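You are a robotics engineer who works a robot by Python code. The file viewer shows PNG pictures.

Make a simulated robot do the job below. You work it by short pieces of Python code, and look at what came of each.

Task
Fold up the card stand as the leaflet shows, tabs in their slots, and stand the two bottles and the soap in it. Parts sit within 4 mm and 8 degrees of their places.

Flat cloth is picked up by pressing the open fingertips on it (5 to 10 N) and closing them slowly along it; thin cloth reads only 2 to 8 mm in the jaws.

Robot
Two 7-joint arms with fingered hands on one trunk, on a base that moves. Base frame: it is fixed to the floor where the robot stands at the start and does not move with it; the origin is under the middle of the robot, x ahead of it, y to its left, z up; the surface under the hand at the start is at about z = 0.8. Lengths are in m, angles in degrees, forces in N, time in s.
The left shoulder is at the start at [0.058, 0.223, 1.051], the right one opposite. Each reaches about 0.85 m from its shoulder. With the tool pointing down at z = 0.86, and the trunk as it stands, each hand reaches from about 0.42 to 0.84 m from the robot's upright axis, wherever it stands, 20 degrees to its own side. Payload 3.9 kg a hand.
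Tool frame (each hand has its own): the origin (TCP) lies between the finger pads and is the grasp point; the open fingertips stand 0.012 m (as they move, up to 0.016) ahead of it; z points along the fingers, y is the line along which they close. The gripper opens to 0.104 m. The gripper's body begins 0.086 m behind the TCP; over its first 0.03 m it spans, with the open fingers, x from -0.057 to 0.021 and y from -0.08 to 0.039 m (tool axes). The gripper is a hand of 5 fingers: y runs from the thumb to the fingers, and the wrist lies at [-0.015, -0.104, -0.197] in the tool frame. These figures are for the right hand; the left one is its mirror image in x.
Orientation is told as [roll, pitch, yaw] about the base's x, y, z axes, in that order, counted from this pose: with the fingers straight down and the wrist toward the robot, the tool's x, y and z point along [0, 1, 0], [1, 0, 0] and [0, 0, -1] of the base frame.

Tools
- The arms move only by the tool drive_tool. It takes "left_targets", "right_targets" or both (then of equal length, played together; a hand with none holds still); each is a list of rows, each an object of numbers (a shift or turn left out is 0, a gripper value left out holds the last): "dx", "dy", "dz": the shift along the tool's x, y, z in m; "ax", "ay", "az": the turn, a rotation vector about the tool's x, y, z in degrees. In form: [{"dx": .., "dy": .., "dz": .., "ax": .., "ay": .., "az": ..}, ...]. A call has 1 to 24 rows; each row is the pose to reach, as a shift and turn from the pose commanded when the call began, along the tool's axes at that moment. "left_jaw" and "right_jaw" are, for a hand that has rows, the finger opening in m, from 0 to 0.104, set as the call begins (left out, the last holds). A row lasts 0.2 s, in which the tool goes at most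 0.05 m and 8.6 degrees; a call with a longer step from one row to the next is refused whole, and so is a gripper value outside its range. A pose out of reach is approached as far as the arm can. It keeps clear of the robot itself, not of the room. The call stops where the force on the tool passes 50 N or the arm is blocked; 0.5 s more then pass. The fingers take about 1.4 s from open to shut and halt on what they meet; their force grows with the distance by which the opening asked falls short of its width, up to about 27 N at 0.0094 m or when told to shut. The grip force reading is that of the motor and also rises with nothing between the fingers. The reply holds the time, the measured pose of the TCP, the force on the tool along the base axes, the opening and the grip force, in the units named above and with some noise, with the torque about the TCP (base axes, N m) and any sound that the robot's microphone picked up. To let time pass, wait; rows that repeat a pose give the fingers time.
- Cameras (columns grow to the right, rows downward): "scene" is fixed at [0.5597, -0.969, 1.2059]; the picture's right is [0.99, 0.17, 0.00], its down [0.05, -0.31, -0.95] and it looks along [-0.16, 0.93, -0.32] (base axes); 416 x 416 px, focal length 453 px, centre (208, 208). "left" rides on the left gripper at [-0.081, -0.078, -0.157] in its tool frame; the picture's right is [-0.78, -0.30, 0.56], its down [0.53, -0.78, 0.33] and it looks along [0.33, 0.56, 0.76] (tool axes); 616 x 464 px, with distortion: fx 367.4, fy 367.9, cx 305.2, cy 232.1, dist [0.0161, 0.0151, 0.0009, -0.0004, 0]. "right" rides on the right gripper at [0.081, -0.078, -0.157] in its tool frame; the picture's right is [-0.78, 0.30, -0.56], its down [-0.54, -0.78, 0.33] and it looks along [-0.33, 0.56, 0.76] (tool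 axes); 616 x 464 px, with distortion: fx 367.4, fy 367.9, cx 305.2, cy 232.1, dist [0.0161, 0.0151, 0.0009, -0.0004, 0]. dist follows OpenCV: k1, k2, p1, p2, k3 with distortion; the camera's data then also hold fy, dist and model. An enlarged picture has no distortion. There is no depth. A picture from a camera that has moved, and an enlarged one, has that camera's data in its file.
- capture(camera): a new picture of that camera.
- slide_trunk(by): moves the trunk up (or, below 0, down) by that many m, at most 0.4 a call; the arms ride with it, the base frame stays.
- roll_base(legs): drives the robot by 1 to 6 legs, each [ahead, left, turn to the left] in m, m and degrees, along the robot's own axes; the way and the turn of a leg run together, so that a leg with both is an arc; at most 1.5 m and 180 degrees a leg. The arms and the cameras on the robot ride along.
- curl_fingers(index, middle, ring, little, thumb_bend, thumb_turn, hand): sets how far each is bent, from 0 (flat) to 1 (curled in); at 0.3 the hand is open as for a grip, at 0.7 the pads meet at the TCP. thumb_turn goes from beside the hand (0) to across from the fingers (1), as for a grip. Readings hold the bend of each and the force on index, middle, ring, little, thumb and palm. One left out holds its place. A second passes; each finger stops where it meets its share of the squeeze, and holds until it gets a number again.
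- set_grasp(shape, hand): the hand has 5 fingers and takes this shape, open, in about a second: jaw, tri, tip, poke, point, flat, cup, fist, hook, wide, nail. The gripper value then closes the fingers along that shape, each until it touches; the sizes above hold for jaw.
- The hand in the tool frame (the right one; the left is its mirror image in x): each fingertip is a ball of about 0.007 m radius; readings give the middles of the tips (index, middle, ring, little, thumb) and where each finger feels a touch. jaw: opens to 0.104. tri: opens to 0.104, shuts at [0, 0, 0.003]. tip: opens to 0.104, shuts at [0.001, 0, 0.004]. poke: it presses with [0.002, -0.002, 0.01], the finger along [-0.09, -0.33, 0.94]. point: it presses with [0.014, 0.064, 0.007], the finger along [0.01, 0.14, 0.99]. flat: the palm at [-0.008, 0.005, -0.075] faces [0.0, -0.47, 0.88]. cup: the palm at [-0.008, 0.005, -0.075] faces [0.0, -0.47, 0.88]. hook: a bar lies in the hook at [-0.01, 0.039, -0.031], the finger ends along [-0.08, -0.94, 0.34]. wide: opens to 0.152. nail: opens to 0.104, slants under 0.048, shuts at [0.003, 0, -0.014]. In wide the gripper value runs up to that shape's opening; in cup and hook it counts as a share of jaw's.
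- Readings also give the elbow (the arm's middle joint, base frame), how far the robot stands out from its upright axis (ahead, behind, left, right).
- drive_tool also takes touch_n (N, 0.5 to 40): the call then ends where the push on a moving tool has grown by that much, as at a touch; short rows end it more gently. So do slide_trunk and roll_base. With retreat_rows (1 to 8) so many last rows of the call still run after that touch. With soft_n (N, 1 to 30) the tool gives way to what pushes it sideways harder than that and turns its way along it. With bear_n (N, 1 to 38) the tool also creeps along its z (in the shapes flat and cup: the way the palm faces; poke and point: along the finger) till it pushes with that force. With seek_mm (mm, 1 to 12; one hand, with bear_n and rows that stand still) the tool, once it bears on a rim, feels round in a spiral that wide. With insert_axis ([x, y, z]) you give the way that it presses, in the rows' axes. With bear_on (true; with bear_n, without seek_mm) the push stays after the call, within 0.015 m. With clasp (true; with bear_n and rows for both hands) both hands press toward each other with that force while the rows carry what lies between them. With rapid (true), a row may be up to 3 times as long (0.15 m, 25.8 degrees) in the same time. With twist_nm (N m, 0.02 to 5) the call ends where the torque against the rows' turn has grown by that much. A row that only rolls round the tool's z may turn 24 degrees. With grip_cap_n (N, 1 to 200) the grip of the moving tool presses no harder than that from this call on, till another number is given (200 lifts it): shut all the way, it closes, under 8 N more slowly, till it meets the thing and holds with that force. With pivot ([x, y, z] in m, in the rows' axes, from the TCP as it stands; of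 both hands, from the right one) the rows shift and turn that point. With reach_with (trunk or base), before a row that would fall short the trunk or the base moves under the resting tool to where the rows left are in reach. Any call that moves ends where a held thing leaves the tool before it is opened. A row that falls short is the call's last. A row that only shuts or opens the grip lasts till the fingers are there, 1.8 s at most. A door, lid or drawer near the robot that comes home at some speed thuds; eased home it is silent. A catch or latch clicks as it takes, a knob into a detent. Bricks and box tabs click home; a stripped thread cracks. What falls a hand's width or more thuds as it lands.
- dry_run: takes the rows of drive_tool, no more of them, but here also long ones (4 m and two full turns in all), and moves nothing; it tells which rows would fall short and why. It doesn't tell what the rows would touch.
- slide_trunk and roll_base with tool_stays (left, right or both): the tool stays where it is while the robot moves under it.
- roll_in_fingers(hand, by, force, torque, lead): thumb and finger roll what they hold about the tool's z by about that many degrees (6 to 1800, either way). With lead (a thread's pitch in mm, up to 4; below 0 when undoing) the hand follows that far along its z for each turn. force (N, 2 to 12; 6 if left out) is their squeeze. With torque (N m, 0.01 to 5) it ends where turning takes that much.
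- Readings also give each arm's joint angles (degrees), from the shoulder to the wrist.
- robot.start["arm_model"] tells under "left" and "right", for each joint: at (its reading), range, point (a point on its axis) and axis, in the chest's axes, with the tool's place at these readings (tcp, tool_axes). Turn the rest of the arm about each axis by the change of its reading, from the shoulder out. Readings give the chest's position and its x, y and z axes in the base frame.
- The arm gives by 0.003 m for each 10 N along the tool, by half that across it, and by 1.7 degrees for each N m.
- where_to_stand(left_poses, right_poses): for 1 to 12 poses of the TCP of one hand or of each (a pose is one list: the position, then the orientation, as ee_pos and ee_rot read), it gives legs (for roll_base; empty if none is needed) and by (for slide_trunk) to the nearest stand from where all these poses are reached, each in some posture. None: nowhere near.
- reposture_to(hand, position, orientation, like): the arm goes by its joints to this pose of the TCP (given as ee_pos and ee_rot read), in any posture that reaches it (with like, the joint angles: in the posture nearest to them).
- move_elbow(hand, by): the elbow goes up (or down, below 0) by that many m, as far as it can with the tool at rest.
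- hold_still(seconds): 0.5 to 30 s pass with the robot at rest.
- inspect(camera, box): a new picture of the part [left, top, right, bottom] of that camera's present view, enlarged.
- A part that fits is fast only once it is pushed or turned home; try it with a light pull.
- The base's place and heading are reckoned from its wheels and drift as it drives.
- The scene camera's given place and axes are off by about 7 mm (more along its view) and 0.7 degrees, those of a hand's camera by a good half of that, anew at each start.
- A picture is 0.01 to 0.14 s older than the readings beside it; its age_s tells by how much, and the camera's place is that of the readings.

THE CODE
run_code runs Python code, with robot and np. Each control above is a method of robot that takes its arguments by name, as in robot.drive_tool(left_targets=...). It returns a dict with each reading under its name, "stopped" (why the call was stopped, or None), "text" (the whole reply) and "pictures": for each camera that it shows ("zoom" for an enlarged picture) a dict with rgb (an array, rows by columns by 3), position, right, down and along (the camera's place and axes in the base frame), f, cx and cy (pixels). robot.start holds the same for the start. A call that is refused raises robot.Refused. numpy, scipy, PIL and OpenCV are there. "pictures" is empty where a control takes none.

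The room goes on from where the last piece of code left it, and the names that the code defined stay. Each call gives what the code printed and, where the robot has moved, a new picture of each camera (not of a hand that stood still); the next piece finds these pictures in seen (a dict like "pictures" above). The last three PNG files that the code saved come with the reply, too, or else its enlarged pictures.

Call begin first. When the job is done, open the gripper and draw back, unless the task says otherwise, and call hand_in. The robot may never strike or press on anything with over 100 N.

Request:
begin()

```text
The code runs in /workdir/runs/start0.
clock: 0.0
left_ee_pos: [0.5032, 0.1318, 1.0208]
left_ee_rot: [0.0, 0.1, 0.0]
left_wrist_force: [0.8, 1.4, -0.5]
left_wrist_torque: [0.01, 0.02, -0.01]
left_grip_width: 0.1038
left_finger_force: 0.2
left_shape: jaw
left_bend: [0.3, 0.3, 0.3, 0.3, 0.3, 0.97]
left_finger forces: [0.1, 0.0, 0.0, 0.0, 0.0, 0.0]
left_fingertips: [[-0.0058, 0.0587, 0.0031], [0.0115, 0.0587, 0.0041], [0.0279, 0.0599, 0.0001], [0.0427, 0.0565, -0.0193], [0.0006, -0.0591, 0.0018]]
left_joint angles: [93.0, 31.1, -47.8, 112.1, 59.1, -115.3, 59.9]
left_elbow: [0.3481, 0.3782, 1.0321]
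right_ee_pos: [0.5121, -0.3424, 1.1209]
right_ee_rot: [0.1, 0.1, 0.0]
right_wrist_force: [0.6, -0.4, -0.1]
right_wrist_torque: [-0.03, -0.01, 0.01]
right_grip_width: 0.1036
right_finger_force: 0.1
right_shape: jaw
right_bend: [0.3, 0.3, 0.3, 0.3, 0.3, 0.97]
right_finger forces: [0.0, 0.1, 0.0, 0.1, 0.1, 0.0]
right_fingertips: [[0.0064, 0.0584, 0.0024], [-0.0109, 0.0588, 0.0038], [-0.0283, 0.0589, 0.0006], [-0.0428, 0.0574, -0.0193], [-0.0005, -0.0589, 0.0017]]
right_joint angles: [102.8, 52.6, -39.8, 94.2, -109.6, 112.4, -151.2]
right_elbow: [0.2648, -0.4736, 1.0788]
trunk travel left (down, up): [-0.175, 0.216]
robot x, y, heading: [-0.0029, 0.0016, 0.0]
stands out: [0.588, 0.423, 0.455, 0.555]
chest position: [0.0197, 0.0005, 1.0566]
chest axes: [[0.9857, 0.0001, -0.1687], [0.0, 1.0, 0.0008], [0.1687, -0.0008, 0.9857]]
at 0 s; pictures: scene, right, left
```

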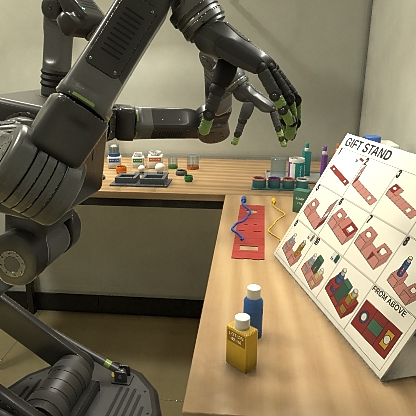

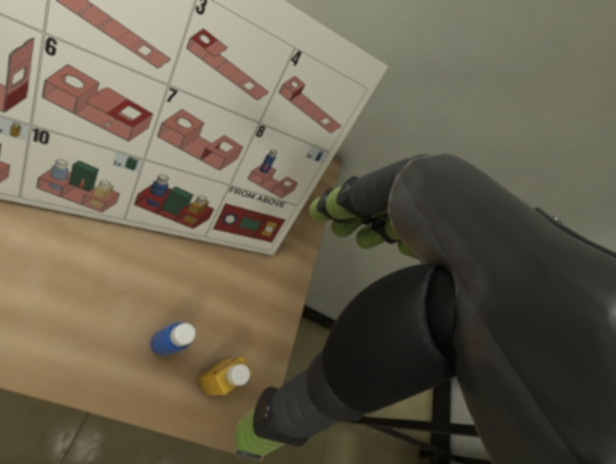

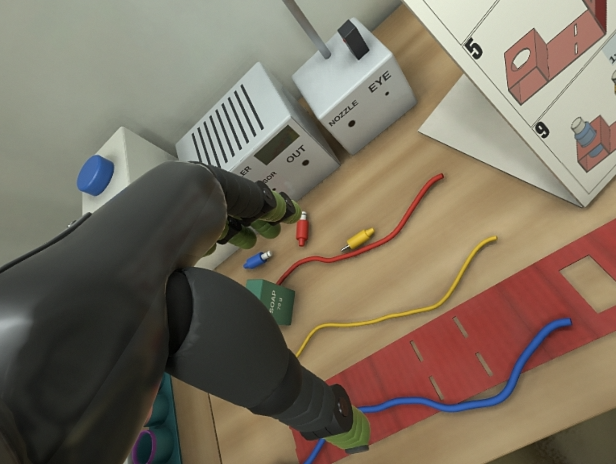

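```python
from PIL import Image
import cv2, json
def save(p,name,scale=1):
    im=Image.fromarray(np.asarray(p['rgb']).astype('uint8'))
    if scale!=1: im=im.resize((int(im.width*scale),int(im.height*scale)),Image.LANCZOS)
    im.save(name)
r=robot.inspect(camera='scene',box=[270,125,416,385])
print(r['text']); print({k:(v if k!='rgb' else v.shape) for k,v in r['pictures']['zoom'].items()})
save(r['pictures']['zoom'],'a.png')
r=robot.inspect(camera='scene',box=[210,165,320,275])
save(r['pictures']['zoom'],'b.png')
r=robot.inspect(camera='right',box=[0,0,390,270])
save(r['pictures']['zoom'],'c.png')
print(robot.start.keys())
print(robot.start['arm_model'])
```

```text
1.60 times; it has an f, cx and cy of its own
{'position': array([ 0.5597, -0.969 ,  1.2059]), 'right': array([0.9852, 0.1713, 0.    ]), 'down': array([ 0.0547, -0.3146, -0.9477]), 'along': array([-0.1623,  0.9337, -0.3193]), 'f': 724.7, 'cx': 83.2, 'cy': 132.8, 'age_s': 0.071, 'rgb': (416, 416, 3)}
dict_keys(['stopped', 'text', 'clock', 'left_ee_pos', 'left_ee_rot', 'left_wrist_force', 'left_wrist_torque', 'left_grip_width', 'left_finger_force', 'left_shape', 'left_bend', 'left_finger forces', 'left_fingertips', 'left_joint angles', 'left_elbow', 'right_ee_pos', 'right_ee_rot', 'right_wrist_force', 'right_wrist_torque', 'right_grip_width', 'right_finger_force', 'right_shape', 'right_bend', 'right_finger forces', 'right_fingertips', 'right_joint angles', 'right_elbow', 'trunk travel left (down, up)', 'robot x, y, heading', 'stands out', 'chest position', 'chest axes', 'pictures', 'arm_model'])
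{'left': {'at': [92.98, 31.1, -47.8, 112.07, 59.07, -115.32, 59.88], 'range': [[-66.0, 170.0], [-23.0, 147.0], [-147.0, 147.0], [2.0, 144.0], [-164.0, 164.0], [-115.0, 115.0], [-172.0, 172.0]], 'point': [[0.0377, 0.1544, 0.0002], [0.0377, 0.2239, 0.0002], [0.1217, 0.2747, 0.0047], [0.3247, 0.3805, 0.029], [0.3431, 0.3097, 0.0955], [0.3429, 0.149, 0.2238], [0.383, 0.149, 0.1861]], 'axis': [[-0.0001, -1.0, 0.0008], [-0.0541, 0.0008, 0.9985], [-0.855, -0.5165, -0.0459], [0.3865, -0.5758, -0.7204], [0.0008, 0.7814, -0.6241], [-0.5925, -0.5024, -0.6298], [-0.7286, 0.0006, 0.685]], 'slides': [False, False, False, False, False, False, False], 'tcp': [0.4793, 0.1339, 0.0471], 'tool_axes': [[0.0, 1.0, -0.0009], [0.9855, 0.0002, 0.1696], [0.1696, -0.0009, -0.9855]]}, 'right': {'at': [102.83, 52.61, -39.75, 94.23, -109.6, 112.36, -151.19], 'range': [[-66.0, 170.0], [-23.0, 147.0], [-147.0, 147.0], [2.0, 144.0], [-164.0, 164.0], [-115.0, 115.0], [-172.0, 172.0]], 'point': [[0.0376, -0.1526, 0.0005], [0.0376, -0.2222, 0.0005], [0.0958, -0.3002, 0.014], [0.2379, -0.4747, 0.0626], [0.2771, -0.4467, 0.1489], [0.3344, -0.3549, 0.3238], [0.3744, -0.3549, 0.2861]], 'axis': [[-0.0001, -1.0, 0.0008], [0.2242, -0.0008, -0.9746], [0.5917, -0.7945, 0.1368], [-0.7387, -0.4663, 0.4867], [0.2784, 0.4465, 0.8504], [-0.3305, 0.8758, -0.3517], [0.7282, -0.0005, -0.6854]], 'slides': [False, False, False, False, False, False, False], 'tcp': [0.4706, -0.34, 0.147], 'tool_axes': [[-0.0002, 1.0, -0.0008], [0.9856, 0.0003, 0.169], [0.169, -0.0008, -0.9856]]}}
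at 0 s; pictures: a.png, b.png, c.png
```

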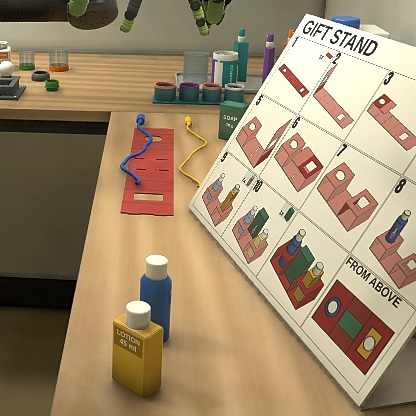

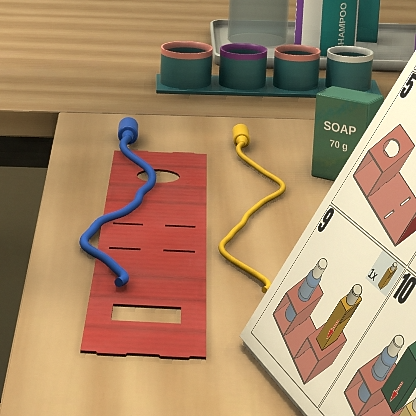

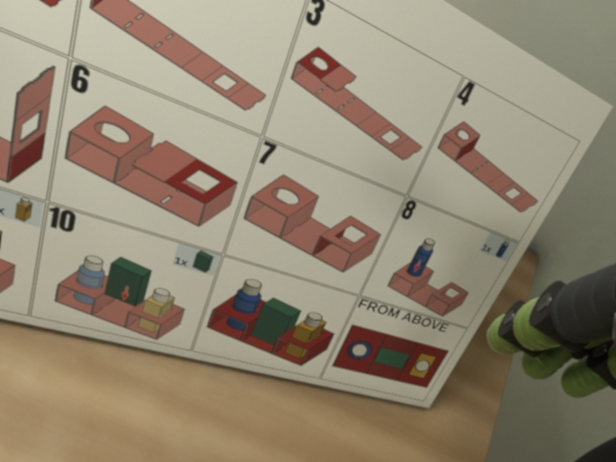

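```python
from scipy.spatial.transform import Rotation as Rot
np.set_printoptions(precision=4,suppress=True,linewidth=150)
R0=np.array([[0,1,0],[1,0,0],[0,0,-1.]]).T
def rpy2R(rpy): return Rot.from_euler('xyz',rpy,degrees=True).as_matrix()@R0
def R2rpy(R): return Rot.from_matrix(R@R0.T).as_euler('xyz',degrees=True)
S={'last':robot.start}
def upd(r):
    if 'left_ee_pos' in r: S['last']=r
    return r
def pose(h):
    r=S['last']; return np.array(r[h+'_ee_pos']),rpy2R(r[h+'_ee_rot'])
def ray(p,u,v):
    fx=p['f']; fy=p.get('fy',fx)
    if 'dist' in p and p['dist'] is not None:
        K=np.array([[fx,0,p['cx']],[0,fy,p['cy']],[0,0,1.]])
        x,y=cv2.undistortPoints(np.array([[[u,v]]],float),K,np.array(p['dist'],float))[0,0]
    else: x,y=(u-p['cx'])/fx,(v-p['cy'])/fy
    d=np.array(p['along'])+x*np.array(p['right'])+y*np.array(p['down'])
    return np.array(p['position']),d/np.linalg.norm(d)
def onz(p,u,v,z):
    o,d=ray(p,u,v); return o+d*(z-o[2])/d[2]
def proj(p,P):
    P=np.atleast_2d(P)-np.array(p['position'])
    c=np.stack([P@np.array(p['right']),P@np.array(p['down']),P@np.array(p['along'])],1)
    fx=p['f']; fy=p.get('fy',fx)
    K=np.array([[fx,0,p['cx']],[0,fy,p['cy']],[0,0,1.]])
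    dist=np.array(p['dist'],float) if p.get('dist') is not None else np.zeros(5)
    return cv2.projectPoints(c,np.zeros(3),np.zeros(3),K,dist)[0][:,0]
def tri(obs):
    A=np.zeros((3,3));b=np.zeros(3);rs=[]
    for p,u,v in obs:
        o,d=ray(p,u,v);M=np.eye(3)-np.outer(d,d);A+=M;b+=M@o;rs.append((o,M))
    X=np.linalg.solve(A,b)
    return X,[float(np.linalg.norm(M@(X-o))) for o,M in rs]
P0=robot.start['pictures']
for k in P0: print(k,{a:b for a,b in P0[k].items() if a!='rgb'})
r=robot.inspect(camera='left',box=[280,200,616,464]); save(r['pictures']['zoom'],'a.png')
r=robot.inspect(camera='left',box=[400,0,616,210]); save(r['pictures']['zoom'],'b.png')
for uv in [(559,272),(590,255),(411,342),(455,317),(570,322),(495,238),(442,177),(275,320),(585,207),(418,131)]:
    print(uv,onz(P0['left'],*uv,0.8))
for uv in [(231,258),(265,260),(240,205),(265,205),(245,372),(253,337),(382,380),(274,255),(225,195)]:
    print(uv,onz(P0['scene'],*uv,0.8))
```

```text
scene {'position': array([ 0.5597, -0.969 ,  1.2059]), 'right': array([0.9852, 0.1713, 0.    ]), 'down': array([ 0.0547, -0.3146, -0.9477]), 'along': array([-0.1623,  0.9337, -0.3193]), 'f': 453.0, 'cx': 208.0, 'cy': 208.0, 'age_s': 0.071}
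right {'position': array([ 0.4343, -0.2601,  1.2771]), 'right': array([ 0.2975, -0.7765,  0.5555]), 'down': array([-0.7772, -0.5349, -0.3314]), 'along': array([ 0.5544, -0.333 , -0.7626]), 'f': 367.4, 'cx': 305.2, 'cy': 232.1, 'fy': 367.9, 'dist': array([ 0.0161,  0.0151,  0.0009, -0.0004,  0.    ]), 'model': 'radial', 'age_s': 0.094}
left {'position': array([0.4256, 0.0509, 1.1782]), 'right': array([-0.2955, -0.7764, -0.5567]), 'down': array([-0.7773,  0.5341, -0.3323]), 'along': array([ 0.5553,  0.3345, -0.7614]), 'f': 367.4, 'cx': 305.2, 'cy': 232.1, 'fy': 367.9, 'dist': array([ 0.0161,  0.0151,  0.0009, -0.0004,  0.    ]), 'model': 'radial', 'age_s': 0.075}
(559, 272) [0.5124 0.0062 0.8   ]
(590, 255) [ 0.514  -0.0201  0.8   ]
(411, 342) [0.5143 0.1512 0.8   ]
(455, 317) [0.5169 0.1013 0.8   ]
(570, 322) [0.4739 0.0236 0.8   ]
(495, 238) [0.5661 0.0307 0.8   ]
(442, 177) [0.6569 0.037  0.8   ]
(275, 320) [0.6131 0.3009 0.8   ]
(585, 207) [ 0.5517 -0.0424  0.8   ]
(418, 131) [0.7306 0.0285 0.8   ]
(231, 258) [ 0.458  -0.0999  0.8   ]
(265, 260) [ 0.5293 -0.0975  0.8   ]
(240, 205) [0.439  0.2601 0.8   ]
(265, 205) [0.5095 0.2724 0.8   ]
(245, 372) [ 0.5217 -0.4581  0.8   ]
(253, 337) [ 0.526  -0.3757  0.8   ]
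(382, 380) [ 0.7013 -0.443   0.8   ]
(274, 255) [ 0.547 -0.069  0.8  ]
(225, 195) [0.3834 0.3499 0.8   ]
at 0 s; pictures: a.png, b.png
```

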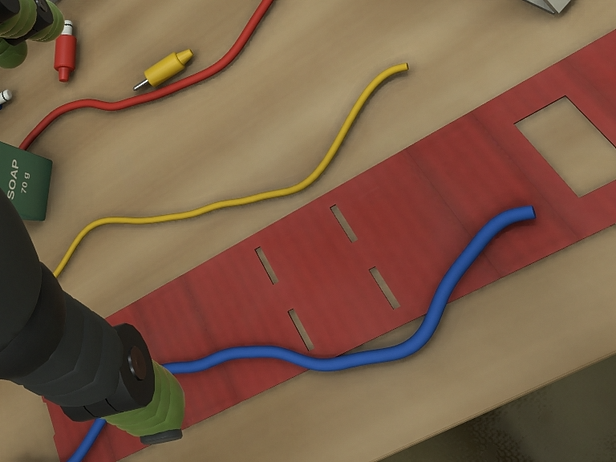

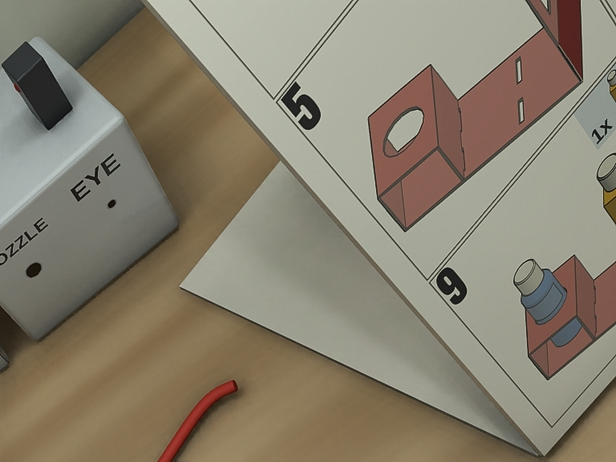

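```python
def rows_from(p0,Ra,poses):
    out=[]
    for p,R in poses:
        d=Ra.T@(np.array(p)-p0); a=Rot.from_matrix(Ra.T@R).as_rotvec(degrees=True)
        out.append(dict(dx=float(d[0]),dy=float(d[1]),dz=float(d[2]),ax=float(a[0]),ay=float(a[1]),az=float(a[2])))
    return out
def interp(p0,Ra,p1,Rb,step=0.04,astep=7,n=None):
    rv=Rot.from_matrix(Ra.T@Rb).as_rotvec()
    if n is None: n=max(1,int(np.ceil(max(np.linalg.norm(np.array(p1)-p0)/step,np.degrees(np.linalg.norm(rv))/astep))))
    return [(p0+(np.array(p1)-p0)*i/n,Ra@Rot.from_rotvec(rv*i/n).as_matrix()) for i in range(1,n+1)]
def brief(r,h):
    print(h,'t=%.1f'%r['clock'],'stop',r['stopped'],'pos',r[h+'_ee_pos'],'rot',r[h+'_ee_rot'],'F',r[h+'_wrist_force'],'w',r[h+'_grip_width'],'gf',r[h+'_finger_force'],'ff',r[h+'_finger forces'])
def path(h,poses,jaw=None,quiet=False,**kw):
    r=None
    for i in range(0,len(poses),24):
        p0,Ra=pose(h)
        a={h+'_targets':rows_from(p0,Ra,poses[i:i+24])}
        if jaw is not None: a[h+'_jaw']=jaw
        r=upd(robot.drive_tool(**a,**kw))
        if r['stopped']: break
    if not quiet: brief(r,h)
    return r
def asR(R): 
    R=np.array(R,float); return rpy2R(R) if R.shape==(3,) else R
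def goto(h,p,R=None,jaw=None,step=0.04,astep=7,**kw):
    p0,Ra=pose(h)
    Rb=Ra if R is None else asR(R)
    if p is None: p=p0
    return path(h,interp(p0,Ra,np.array(p,float),Rb,step,astep),jaw,**kw)
def dry(h,p,R):
    p0,Ra=pose(h)
    r=robot.dry_run(**{h+'_targets':rows_from(p0,Ra,[(np.array(p,float),asR(R))])}); print(r['text']); return r
dry('left',[0.47,0.10,1.10],[0,0,-45])
dry('left',[0.47,0.0,1.10],[0,0,-45])
dry('left',[0.47,0.2,1.10],[0,15,0])
dry('left',[0.49,0.2,0.81],[0,0,0])
dry('left',[0.49,0.2,0.81],[0,0,-90])
dry('left',[0.49,0.2,0.81],[0,-30,-90])
dry('right',[0.49,-0.05,0.81],[0,0,90])
dry('right',[0.49,-0.05,0.81],[0,-30,90])
```

```text
every row is in reach
left fingertips at the last pose, as now bent (base frame): [[0.506, 0.056, 1.098], [0.518, 0.067, 1.097], [0.531, 0.079, 1.101], [0.539, 0.091, 1.12], [0.427, 0.143, 1.099]]
every row is in reach
left fingertips at the last pose, as now bent (base frame): [[0.506, -0.044, 1.098], [0.518, -0.033, 1.097], [0.531, -0.021, 1.101], [0.539, -0.009, 1.12], [0.427, 0.043, 1.099]]
every row is in reach
left fingertips at the last pose, as now bent (base frame): [[0.524, 0.195, 1.083], [0.525, 0.212, 1.082], [0.527, 0.229, 1.086], [0.529, 0.244, 1.105], [0.411, 0.201, 1.114]]
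every row is in reach
left fingertips at the last pose, as now bent (base frame): [[0.547, 0.195, 0.808], [0.548, 0.212, 0.807], [0.549, 0.229, 0.811], [0.546, 0.244, 0.83], [0.43, 0.201, 0.809]]
every row is in reach
left fingertips at the last pose, as now bent (base frame): [[0.483, 0.143, 0.808], [0.5, 0.142, 0.807], [0.517, 0.141, 0.811], [0.532, 0.144, 0.83], [0.489, 0.26, 0.809]]
every row is in reach
left fingertips at the last pose, as now bent (base frame): [[0.483, 0.149, 0.837], [0.5, 0.148, 0.837], [0.517, 0.149, 0.841], [0.532, 0.161, 0.856], [0.489, 0.251, 0.78]]
right hand would fall short: row 1 (row 1: joint 7 at its end (1 is at the shoulder); short by 0.205 m and 45.0 degrees; another posture of the arm reaches the last pose; with reach_with the robot looks for a place from which the rows are in reach)
right fingertips at the last pose, as now bent (base frame): [[0.483, 0.009, 0.807], [0.5, 0.01, 0.806], [0.517, 0.01, 0.81], [0.532, 0.008, 0.829], [0.489, -0.108, 0.808]]
right hand would fall short: row 1 (row 1: joint 7 at its end (1 is at the shoulder); short by 0.223 m and 50.0 degrees; another posture of the arm reaches the last pose; with reach_with the robot looks for a place from which the rows are in reach)
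right fingertips at the last pose, as now bent (base frame): [[0.483, 0.003, 0.836], [0.5, 0.004, 0.836], [0.517, 0.002, 0.839], [0.532, -0.009, 0.855], [0.489, -0.099, 0.779]]
at 0 s; pictures: scene
```

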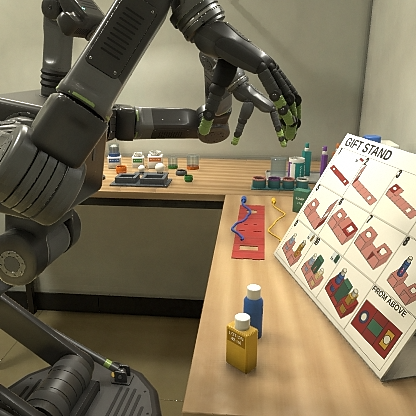

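```python
r=goto('left',[0.47,-0.05,1.10],[0,-10,-45])
print(r['pictures'].keys())
```

```text
left t=2.5 stop None pos [0.47, -0.05, 1.1016] rot [-0.2, -9.9, -44.7] F [0.4, 0.5, -1.0] w 0.1038 gf 0.1 ff [0.0, 0.0, 0.1, 0.0, 0.1, 0.0]
dict_keys([])
at 3 s; pictures: scene, left
```

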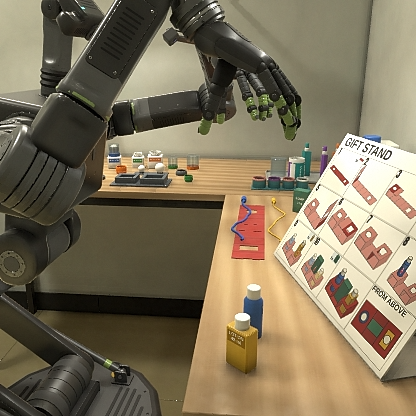

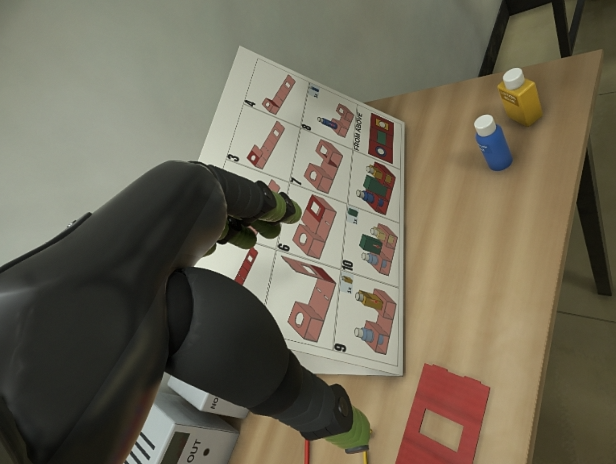

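```python
PIC={}
PIC['L1']=seen['left']; PIC['S0']=seen['scene']
def zoom(cam,box,name,rot=0):
    r=robot.inspect(camera=cam,box=[int(b) for b in box]); z=r['pictures']['zoom']
    im=Image.fromarray(np.asarray(z['rgb']).astype('uint8'))
    if rot: im=im.rotate(rot,expand=True)
    im.save(name); return z
z1=zoom('left',[265,240,405,365],'a.png',-90)
z2=zoom('left',[280,130,410,270],'b.png',-90)
z3=zoom('left',[220,55,410,190],'c.png',-90)
```

```text
at 3 s; pictures: a.png, b.png, c.png
```

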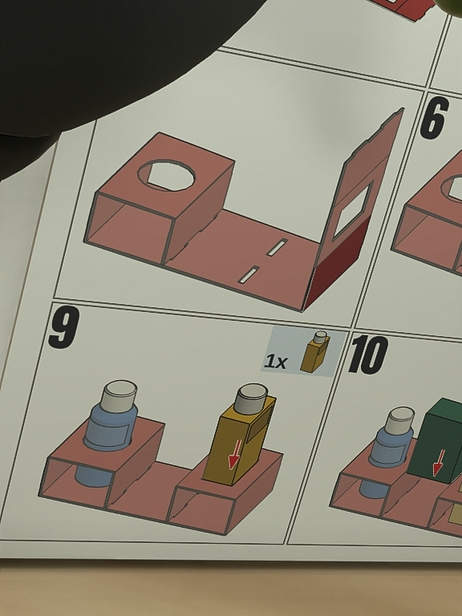

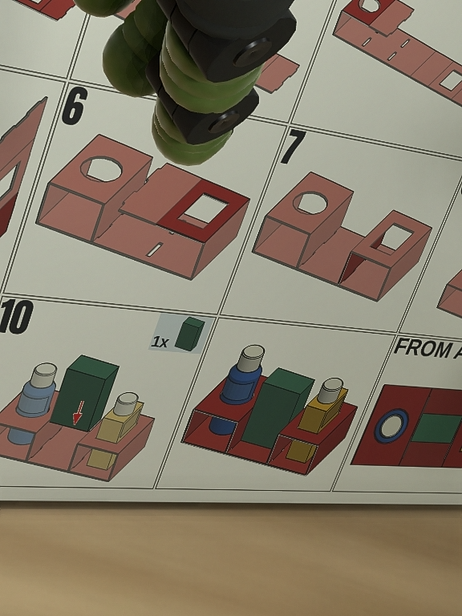

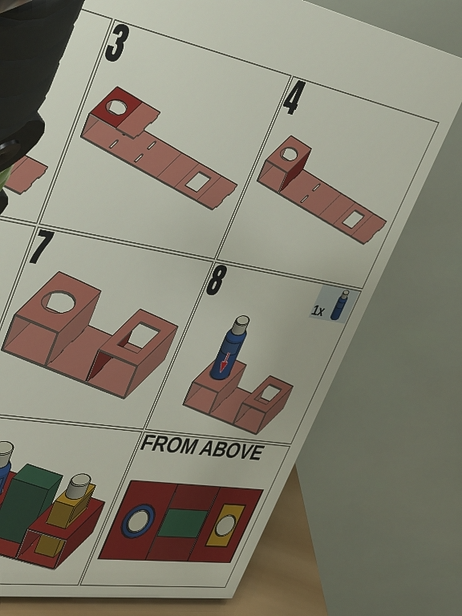

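```python
z=zoom('left',[360,105,404,170],'c.png',-90)
r=goto('left',[0.47,0.15,1.10],[0,-10,-45])
p=robot.capture(camera='left')['pictures']['left']; PIC['L2']=p
```

```text
left t=4.4 stop None pos [0.4698, 0.152, 1.1002] rot [0.3, -10.3, -45.5] F [0.3, 0.1, 0.4] w 0.1038 gf 0.0 ff [0.0, 0.0, 0.0, 0.0, 0.0, 0.0]
at 4 s; pictures: scene, left, c.png
```

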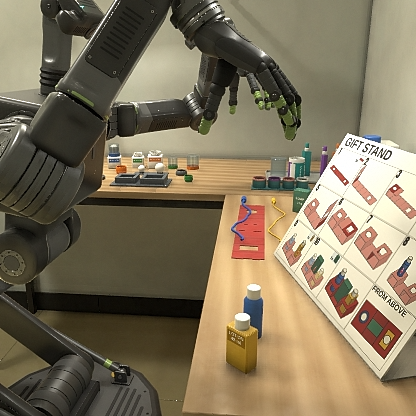

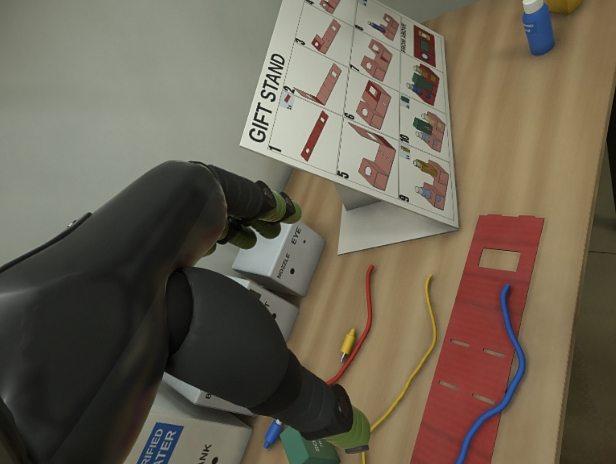

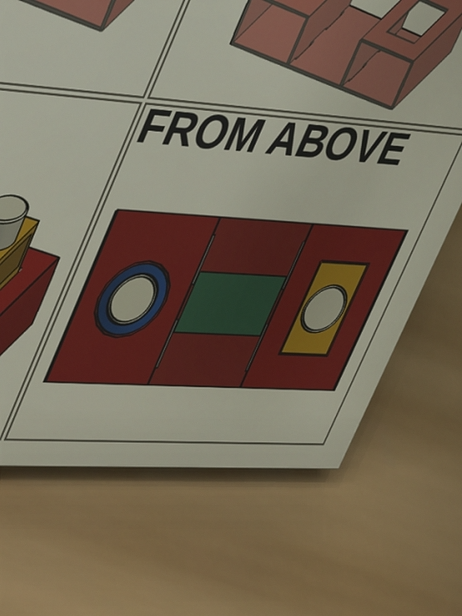

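```python
z=zoom('left',[262,50,370,180],'a.png',-90)
PIC['L2z']=zoom('left',[430,205,590,325],'b.png')
PIC['L2z2']=zoom('left',[400,310,570,440],'c.png')
r=goto('left',[0.49,0.36,1.08],[0,-5,-45])
```

```text
left t=6.6 stop None pos [0.4892, 0.3603, 1.0801] rot [-0.3, -4.9, -44.8] F [0.1, -0.9, 0.6] w 0.1038 gf 0.0 ff [0.0, 0.0, 0.1, 0.0, 0.1, 0.0]
at 7 s; pictures: scene, left, a.png, b.png, c.png
```

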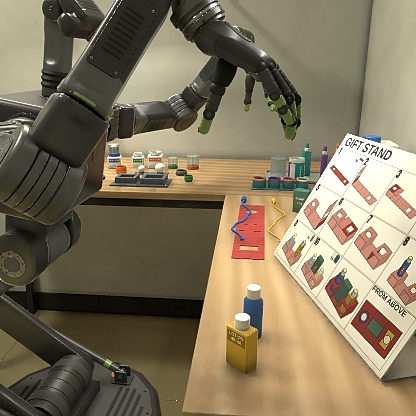

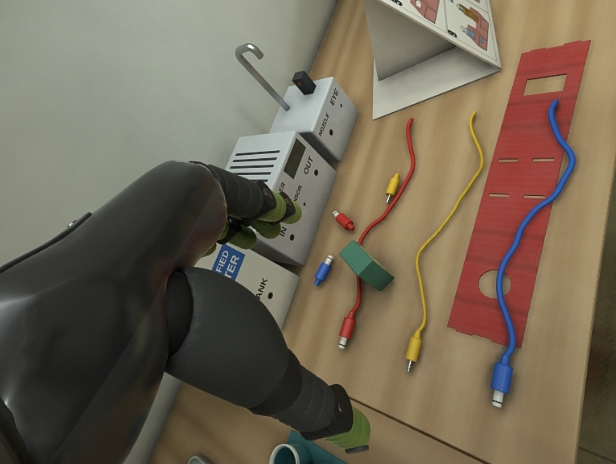

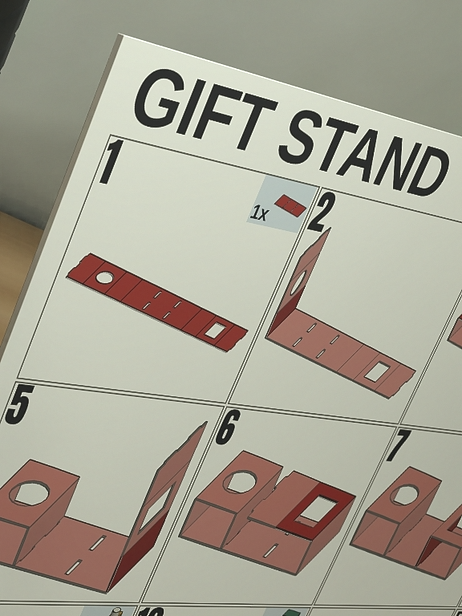

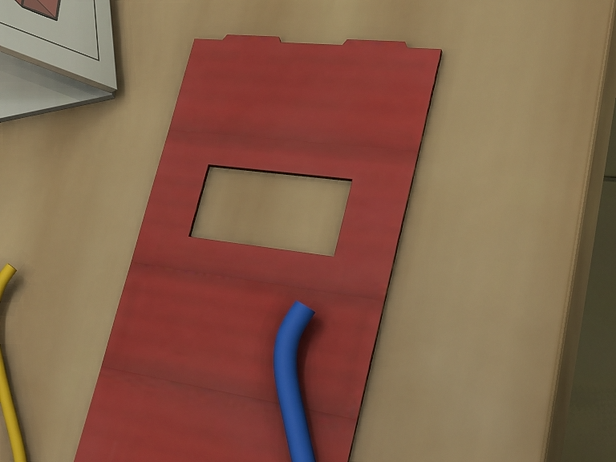

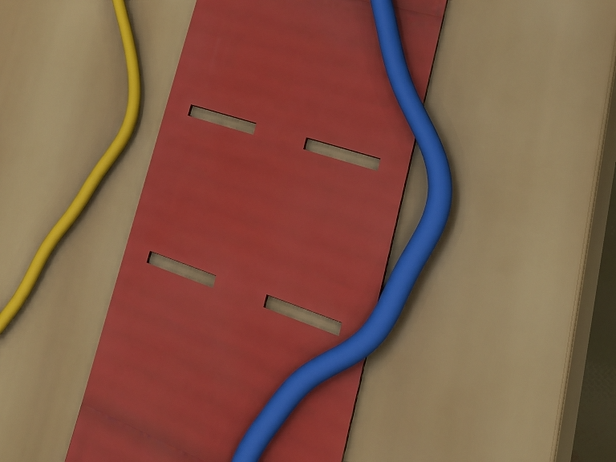

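```python
PIC['L3']=seen['left']
PIC['L3a']=zoom('left',[430,240,570,360],'a.png')
PIC['L3b']=zoom('left',[450,130,600,250],'b.png')
PIC['L3c']=zoom('left',[480,30,610,140],'c0.png')
PIC['L3d']=zoom('left',[300,170,440,380],'c1.png')
def ortho(p,xr,yr,z,res=0.0005,name=None,grid=0.02):
    # picture: up = +x, left = +y
    xs=np.arange(xr[1],xr[0],-res); ys=np.arange(yr[1],yr[0],-res)
    X,Y=np.meshgrid(xs,ys,indexing='ij')
    P=np.stack([X.ravel(),Y.ravel(),np.full(X.size,z)],1)-np.array(p['position'])
    a=P@np.array(p['along']); x=P@np.array(p['right'])/a; y=P@np.array(p['down'])/a
    if p.get('dist') is not None:
        k1,k2,p1,p2,k3=p['dist']; r2=x*x+y*y; f=1+k1*r2+k2*r2*r2
        x,y=x*f+2*p1*x*y+p2*(r2+2*x*x),y*f+p1*(r2+2*y*y)+2*p2*x*y
    u=(x*p['f']+p['cx']).reshape(X.shape).astype('f4'); v=(y*p.get('fy',p['f'])+p['cy']).reshape(X.shape).astype('f4')
    u[a.reshape(X.shape)<0]=-10
    im=cv2.remap(np.asarray(p['rgb']).astype('uint8'),u,v,cv2.INTER_CUBIC)
    im=np.ascontiguousarray(im)
    if grid:
        for gx in np.arange(np.ceil(xr[0]/grid)*grid,xr[1],grid):
            i=int(round((xr[1]-gx)/res)); cv2.line(im,(0,i),(8,i),(255,255,255),1); cv2.putText(im,'%.2f'%gx,(10,i+4),0,0.35,(255,255,255),1)
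            for gy in np.arange(np.ceil(yr[0]/grid)*grid,yr[1],grid):
                j=int(round((yr[1]-gy)/res)); cv2.drawMarker(im,(j,i),(255,255,255),cv2.MARKER_CROSS,3,1)
        for gy in np.arange(np.ceil(yr[0]/grid)*grid,yr[1],grid):
            j=int(round((yr[1]-gy)/res)); cv2.putText(im,'%.2f'%gy,(j-14,12),0,0.33,(255,255,255),1)
    if name: Image.fromarray(im).save(name)
    return im
ortho(PIC['L3'],(0.38,0.74),(-0.16,0.44),0.80,name='c.png');
```

```text
at 7 s; pictures: c0.png, c1.png, c.png
```

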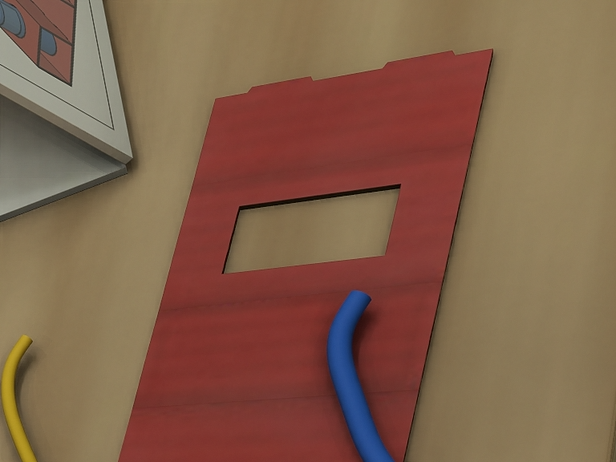

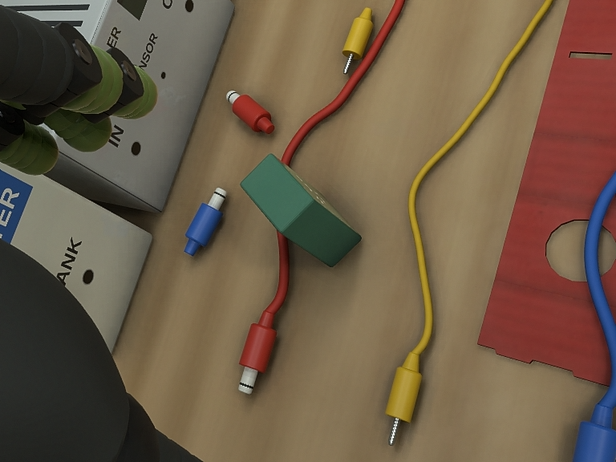

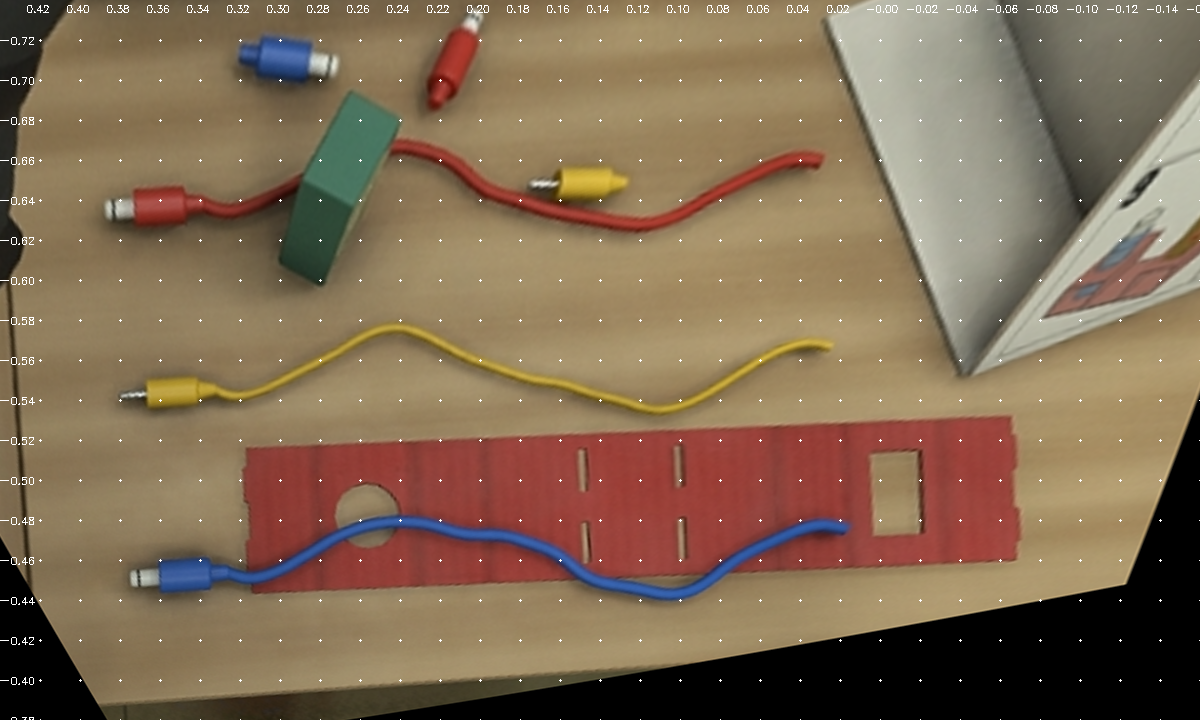

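```python
A=[(195,39),(442,49),(209,165),(352,180),(333,257),(189,236)]
B=[(216,98),(492,49),(240,206),(401,184),(385,256),(222,273)]
for a,b in zip(A,B): print(tri([(PIC['L2z'],*a),(PIC['L3c'],*b)]))
print(tri([(PIC['L2z'],*A[2]),(PIC['L3c'],*B[2]),(P0['left'],590,255)]))
ims=[ortho(PIC[k],(0.42,0.56),(-0.10,0.34),0.80,res=0.0003,grid=0.02) for k in ['L3a','L3b','L3c','L2z','L2z2']]
m=np.max(ims[:3],0); m2=np.max(ims[3:],0)
Image.fromarray(np.vstack([m,m2])).save('a.png')
```

```text
(array([ 0.5307, -0.0602,  0.805 ]), [0.0009109600929163481, 0.0009109600929163624])
(array([ 0.4598, -0.0639,  0.8038]), [0.000800635819506258, 0.0008006358195062754])
(array([ 0.5137, -0.0154,  0.805 ]), [0.0009779546285451249, 0.0009779546285450086])
(array([ 0.4727, -0.0169,  0.8052]), [0.0010198776737461858, 0.0010198776737462211])
(array([0.4717, 0.0082, 0.8049]), [0.0011831277127269922, 0.0011831277127270347])
(array([0.5129, 0.0095, 0.805 ]), [0.0010013297290858386, 0.0010013297290857516])
(array([ 0.5148, -0.0188,  0.8007]), [0.0020788791840309876, 0.0006500509941067287, 0.0015242541229752444])
at 7 s; pictures: a.png
```

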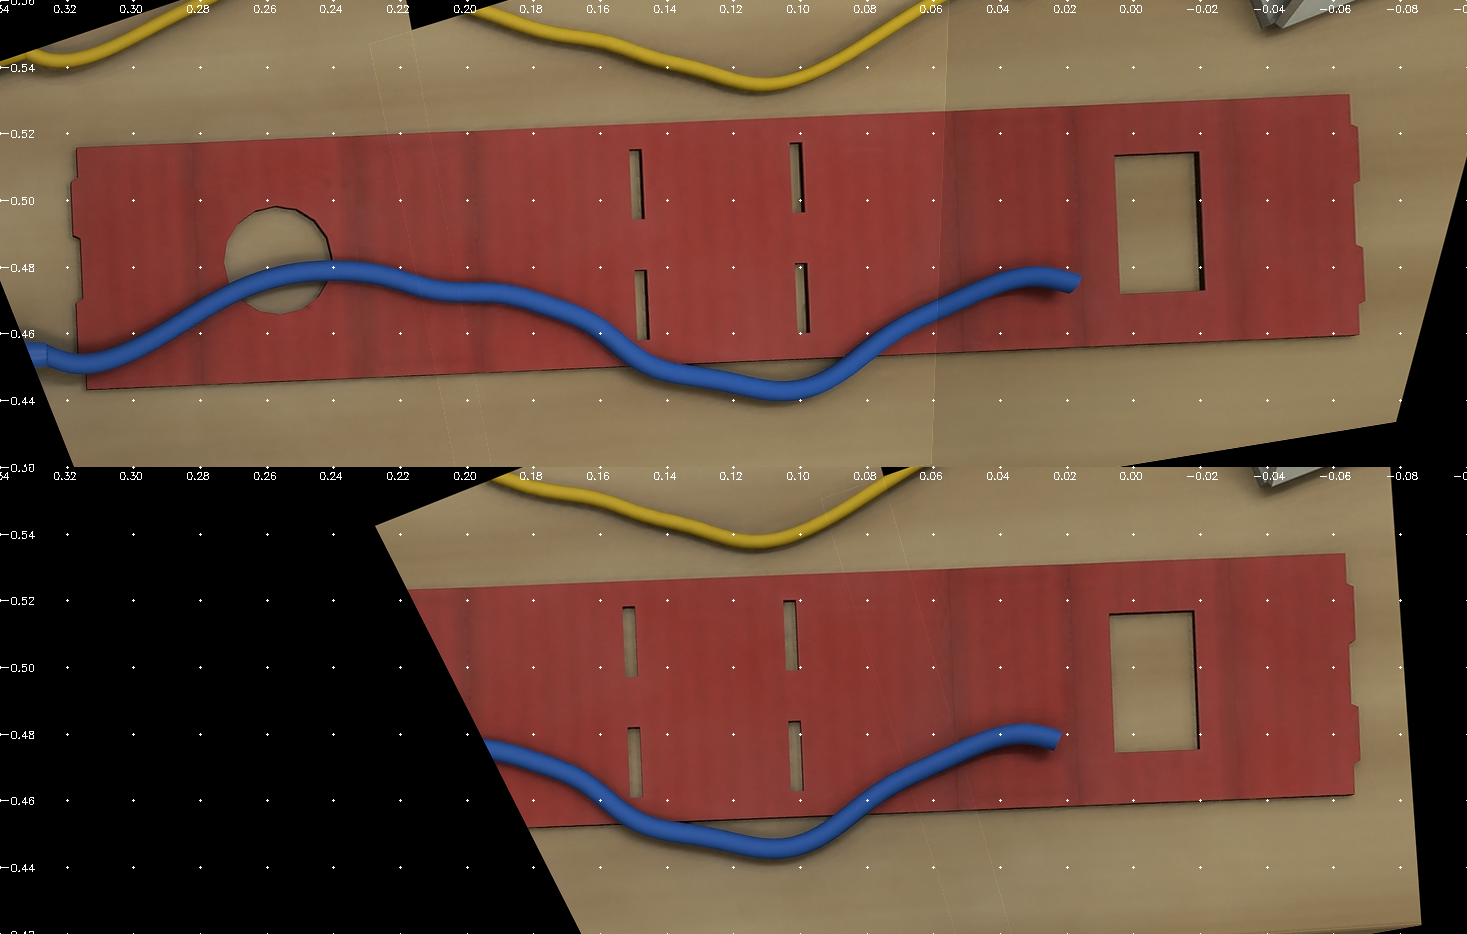

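```python
AM=robot.start['arm_model']
def fk(h,q,full=False):
    m=AM[h]; R=np.eye(3); t=np.zeros(3); pts=[];axs=[]
    for i in range(7):
        a=np.array(m['axis'][i]); a=a/np.linalg.norm(a); p=np.array(m['point'][i])
        pts.append(R@p+t); axs.append(R@a)
        th=np.radians(q[i]-m['at'][i]); K=np.array([[0,-a[2],a[1]],[a[2],0,-a[0]],[-a[1],a[0],0]])
        Ri=np.eye(3)+np.sin(th)*K+(1-np.cos(th))*K@K
        t=t+R@(p-Ri@p); R=R@Ri
    P=R@np.array(m['tcp'])+t; Rt=R@np.array(m['tool_axes']).T
    return (P,Rt,np.array(pts),np.array(axs)) if full else (P,Rt)
def chest(r=None):
    r=r or S['last']; return np.array(r['chest position']),np.array(r['chest axes']).T
r=S['last']; cp,cR=chest()
for h in ['left','right']:
    P,Rt=fk(h,r[h+'_joint angles']); print(h,r[h+'_joint angles'],cp+cR@P,R2rpy(cR@Rt),r[h+'_ee_pos'],r[h+'_ee_rot'])
print(r['text'])
a=ortho(PIC['L1'],(0.36,0.80),(-0.66,0.06),0.802,res=0.0006,grid=0.04)
b=ortho(PIC['L2'],(0.36,0.80),(-0.46,0.26),0.802,res=0.0006,grid=0.04)
Image.fromarray(a).save('a.png');Image.fromarray(b).save('b.png')
```

```text
left [92.6, 63.8, -35.7, 89.1, 100.2, -97.9, -15.6] [0.487  0.3606 1.0812] [ -0.2517  -5.1214 -44.7865] [0.4892, 0.3603, 1.0801] [-0.3, -4.9, -44.8]
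right [103.2, 52.4, -39.7, 94.0, -109.6, 112.6, -151.2] [ 0.5091 -0.3394  1.1228] [ 0.0067 -0.0107  0.0311] [0.5118, -0.3405, 1.12] [0.0, 0.2, 0.0]
clock: 6.6
left_ee_pos: [0.4892, 0.3603, 1.0801]
left_ee_rot: [-0.3, -4.9, -44.8]
left_wrist_force: [0.1, -0.9, 0.6]
left_wrist_torque: [0.0, -0.01, 0.0]
left_grip_width: 0.1038
left_finger_force: 0.0
left_shape: jaw
left_bend: [0.3, 0.3, 0.3, 0.3, 0.3, 0.97]
left_finger forces: [0.0, 0.0, 0.1, 0.0, 0.1, 0.0]
left_fingertips: [[-0.0058, 0.0587, 0.0031], [0.0115, 0.0587, 0.0041], [0.0279, 0.0599, 0.0001], [0.0427, 0.0565, -0.0193], [0.0006, -0.0591, 0.0018]]
left_joint angles: [92.6, 63.8, -35.7, 89.1, 100.2, -97.9, -15.6]
left_elbow: [0.2149, 0.5129, 1.0461]
right_ee_pos: [0.5118, -0.3405, 1.12]
right_ee_rot: [0.0, 0.2, 0.0]
right_wrist_force: [0.2, -0.5, 0.1]
right_wrist_torque: [0.0, 0.01, -0.01]
right_grip_width: 0.1036
right_finger_force: 0.0
right_shape: jaw
right_bend: [0.3, 0.3, 0.3, 0.3, 0.3, 0.97]
right_finger forces: [0.0, 0.1, 0.1, 0.0, 0.1, 0.0]
right_fingertips: [[0.0064, 0.0584, 0.0024], [-0.0109, 0.0588, 0.0038], [-0.0283, 0.0589, 0.0006], [-0.0428, 0.0574, -0.0193], [-0.0005, -0.0589, 0.0017]]
right_joint angles: [103.2, 52.4, -39.7, 94.0, -109.6, 112.6, -151.2]
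right_elbow: [0.2701, -0.4765, 1.0761]
left joints allow a turn about the tool's z of: [60.0, -170.0]
trunk travel left (down, up): [-0.175, 0.216]
robot x, y, heading: [-0.0029, 0.0016, 0.0]
stands out: [0.588, 0.424, 0.583, 0.553]
chest position: [0.0207, 0.0001, 1.0554]
chest axes: [[0.9854, 0.0, -0.1704], [0.0, 1.0, -0.0003], [0.1704, 0.0003, 0.9854]]
at 7 s; pictures: a.png, b.png
```

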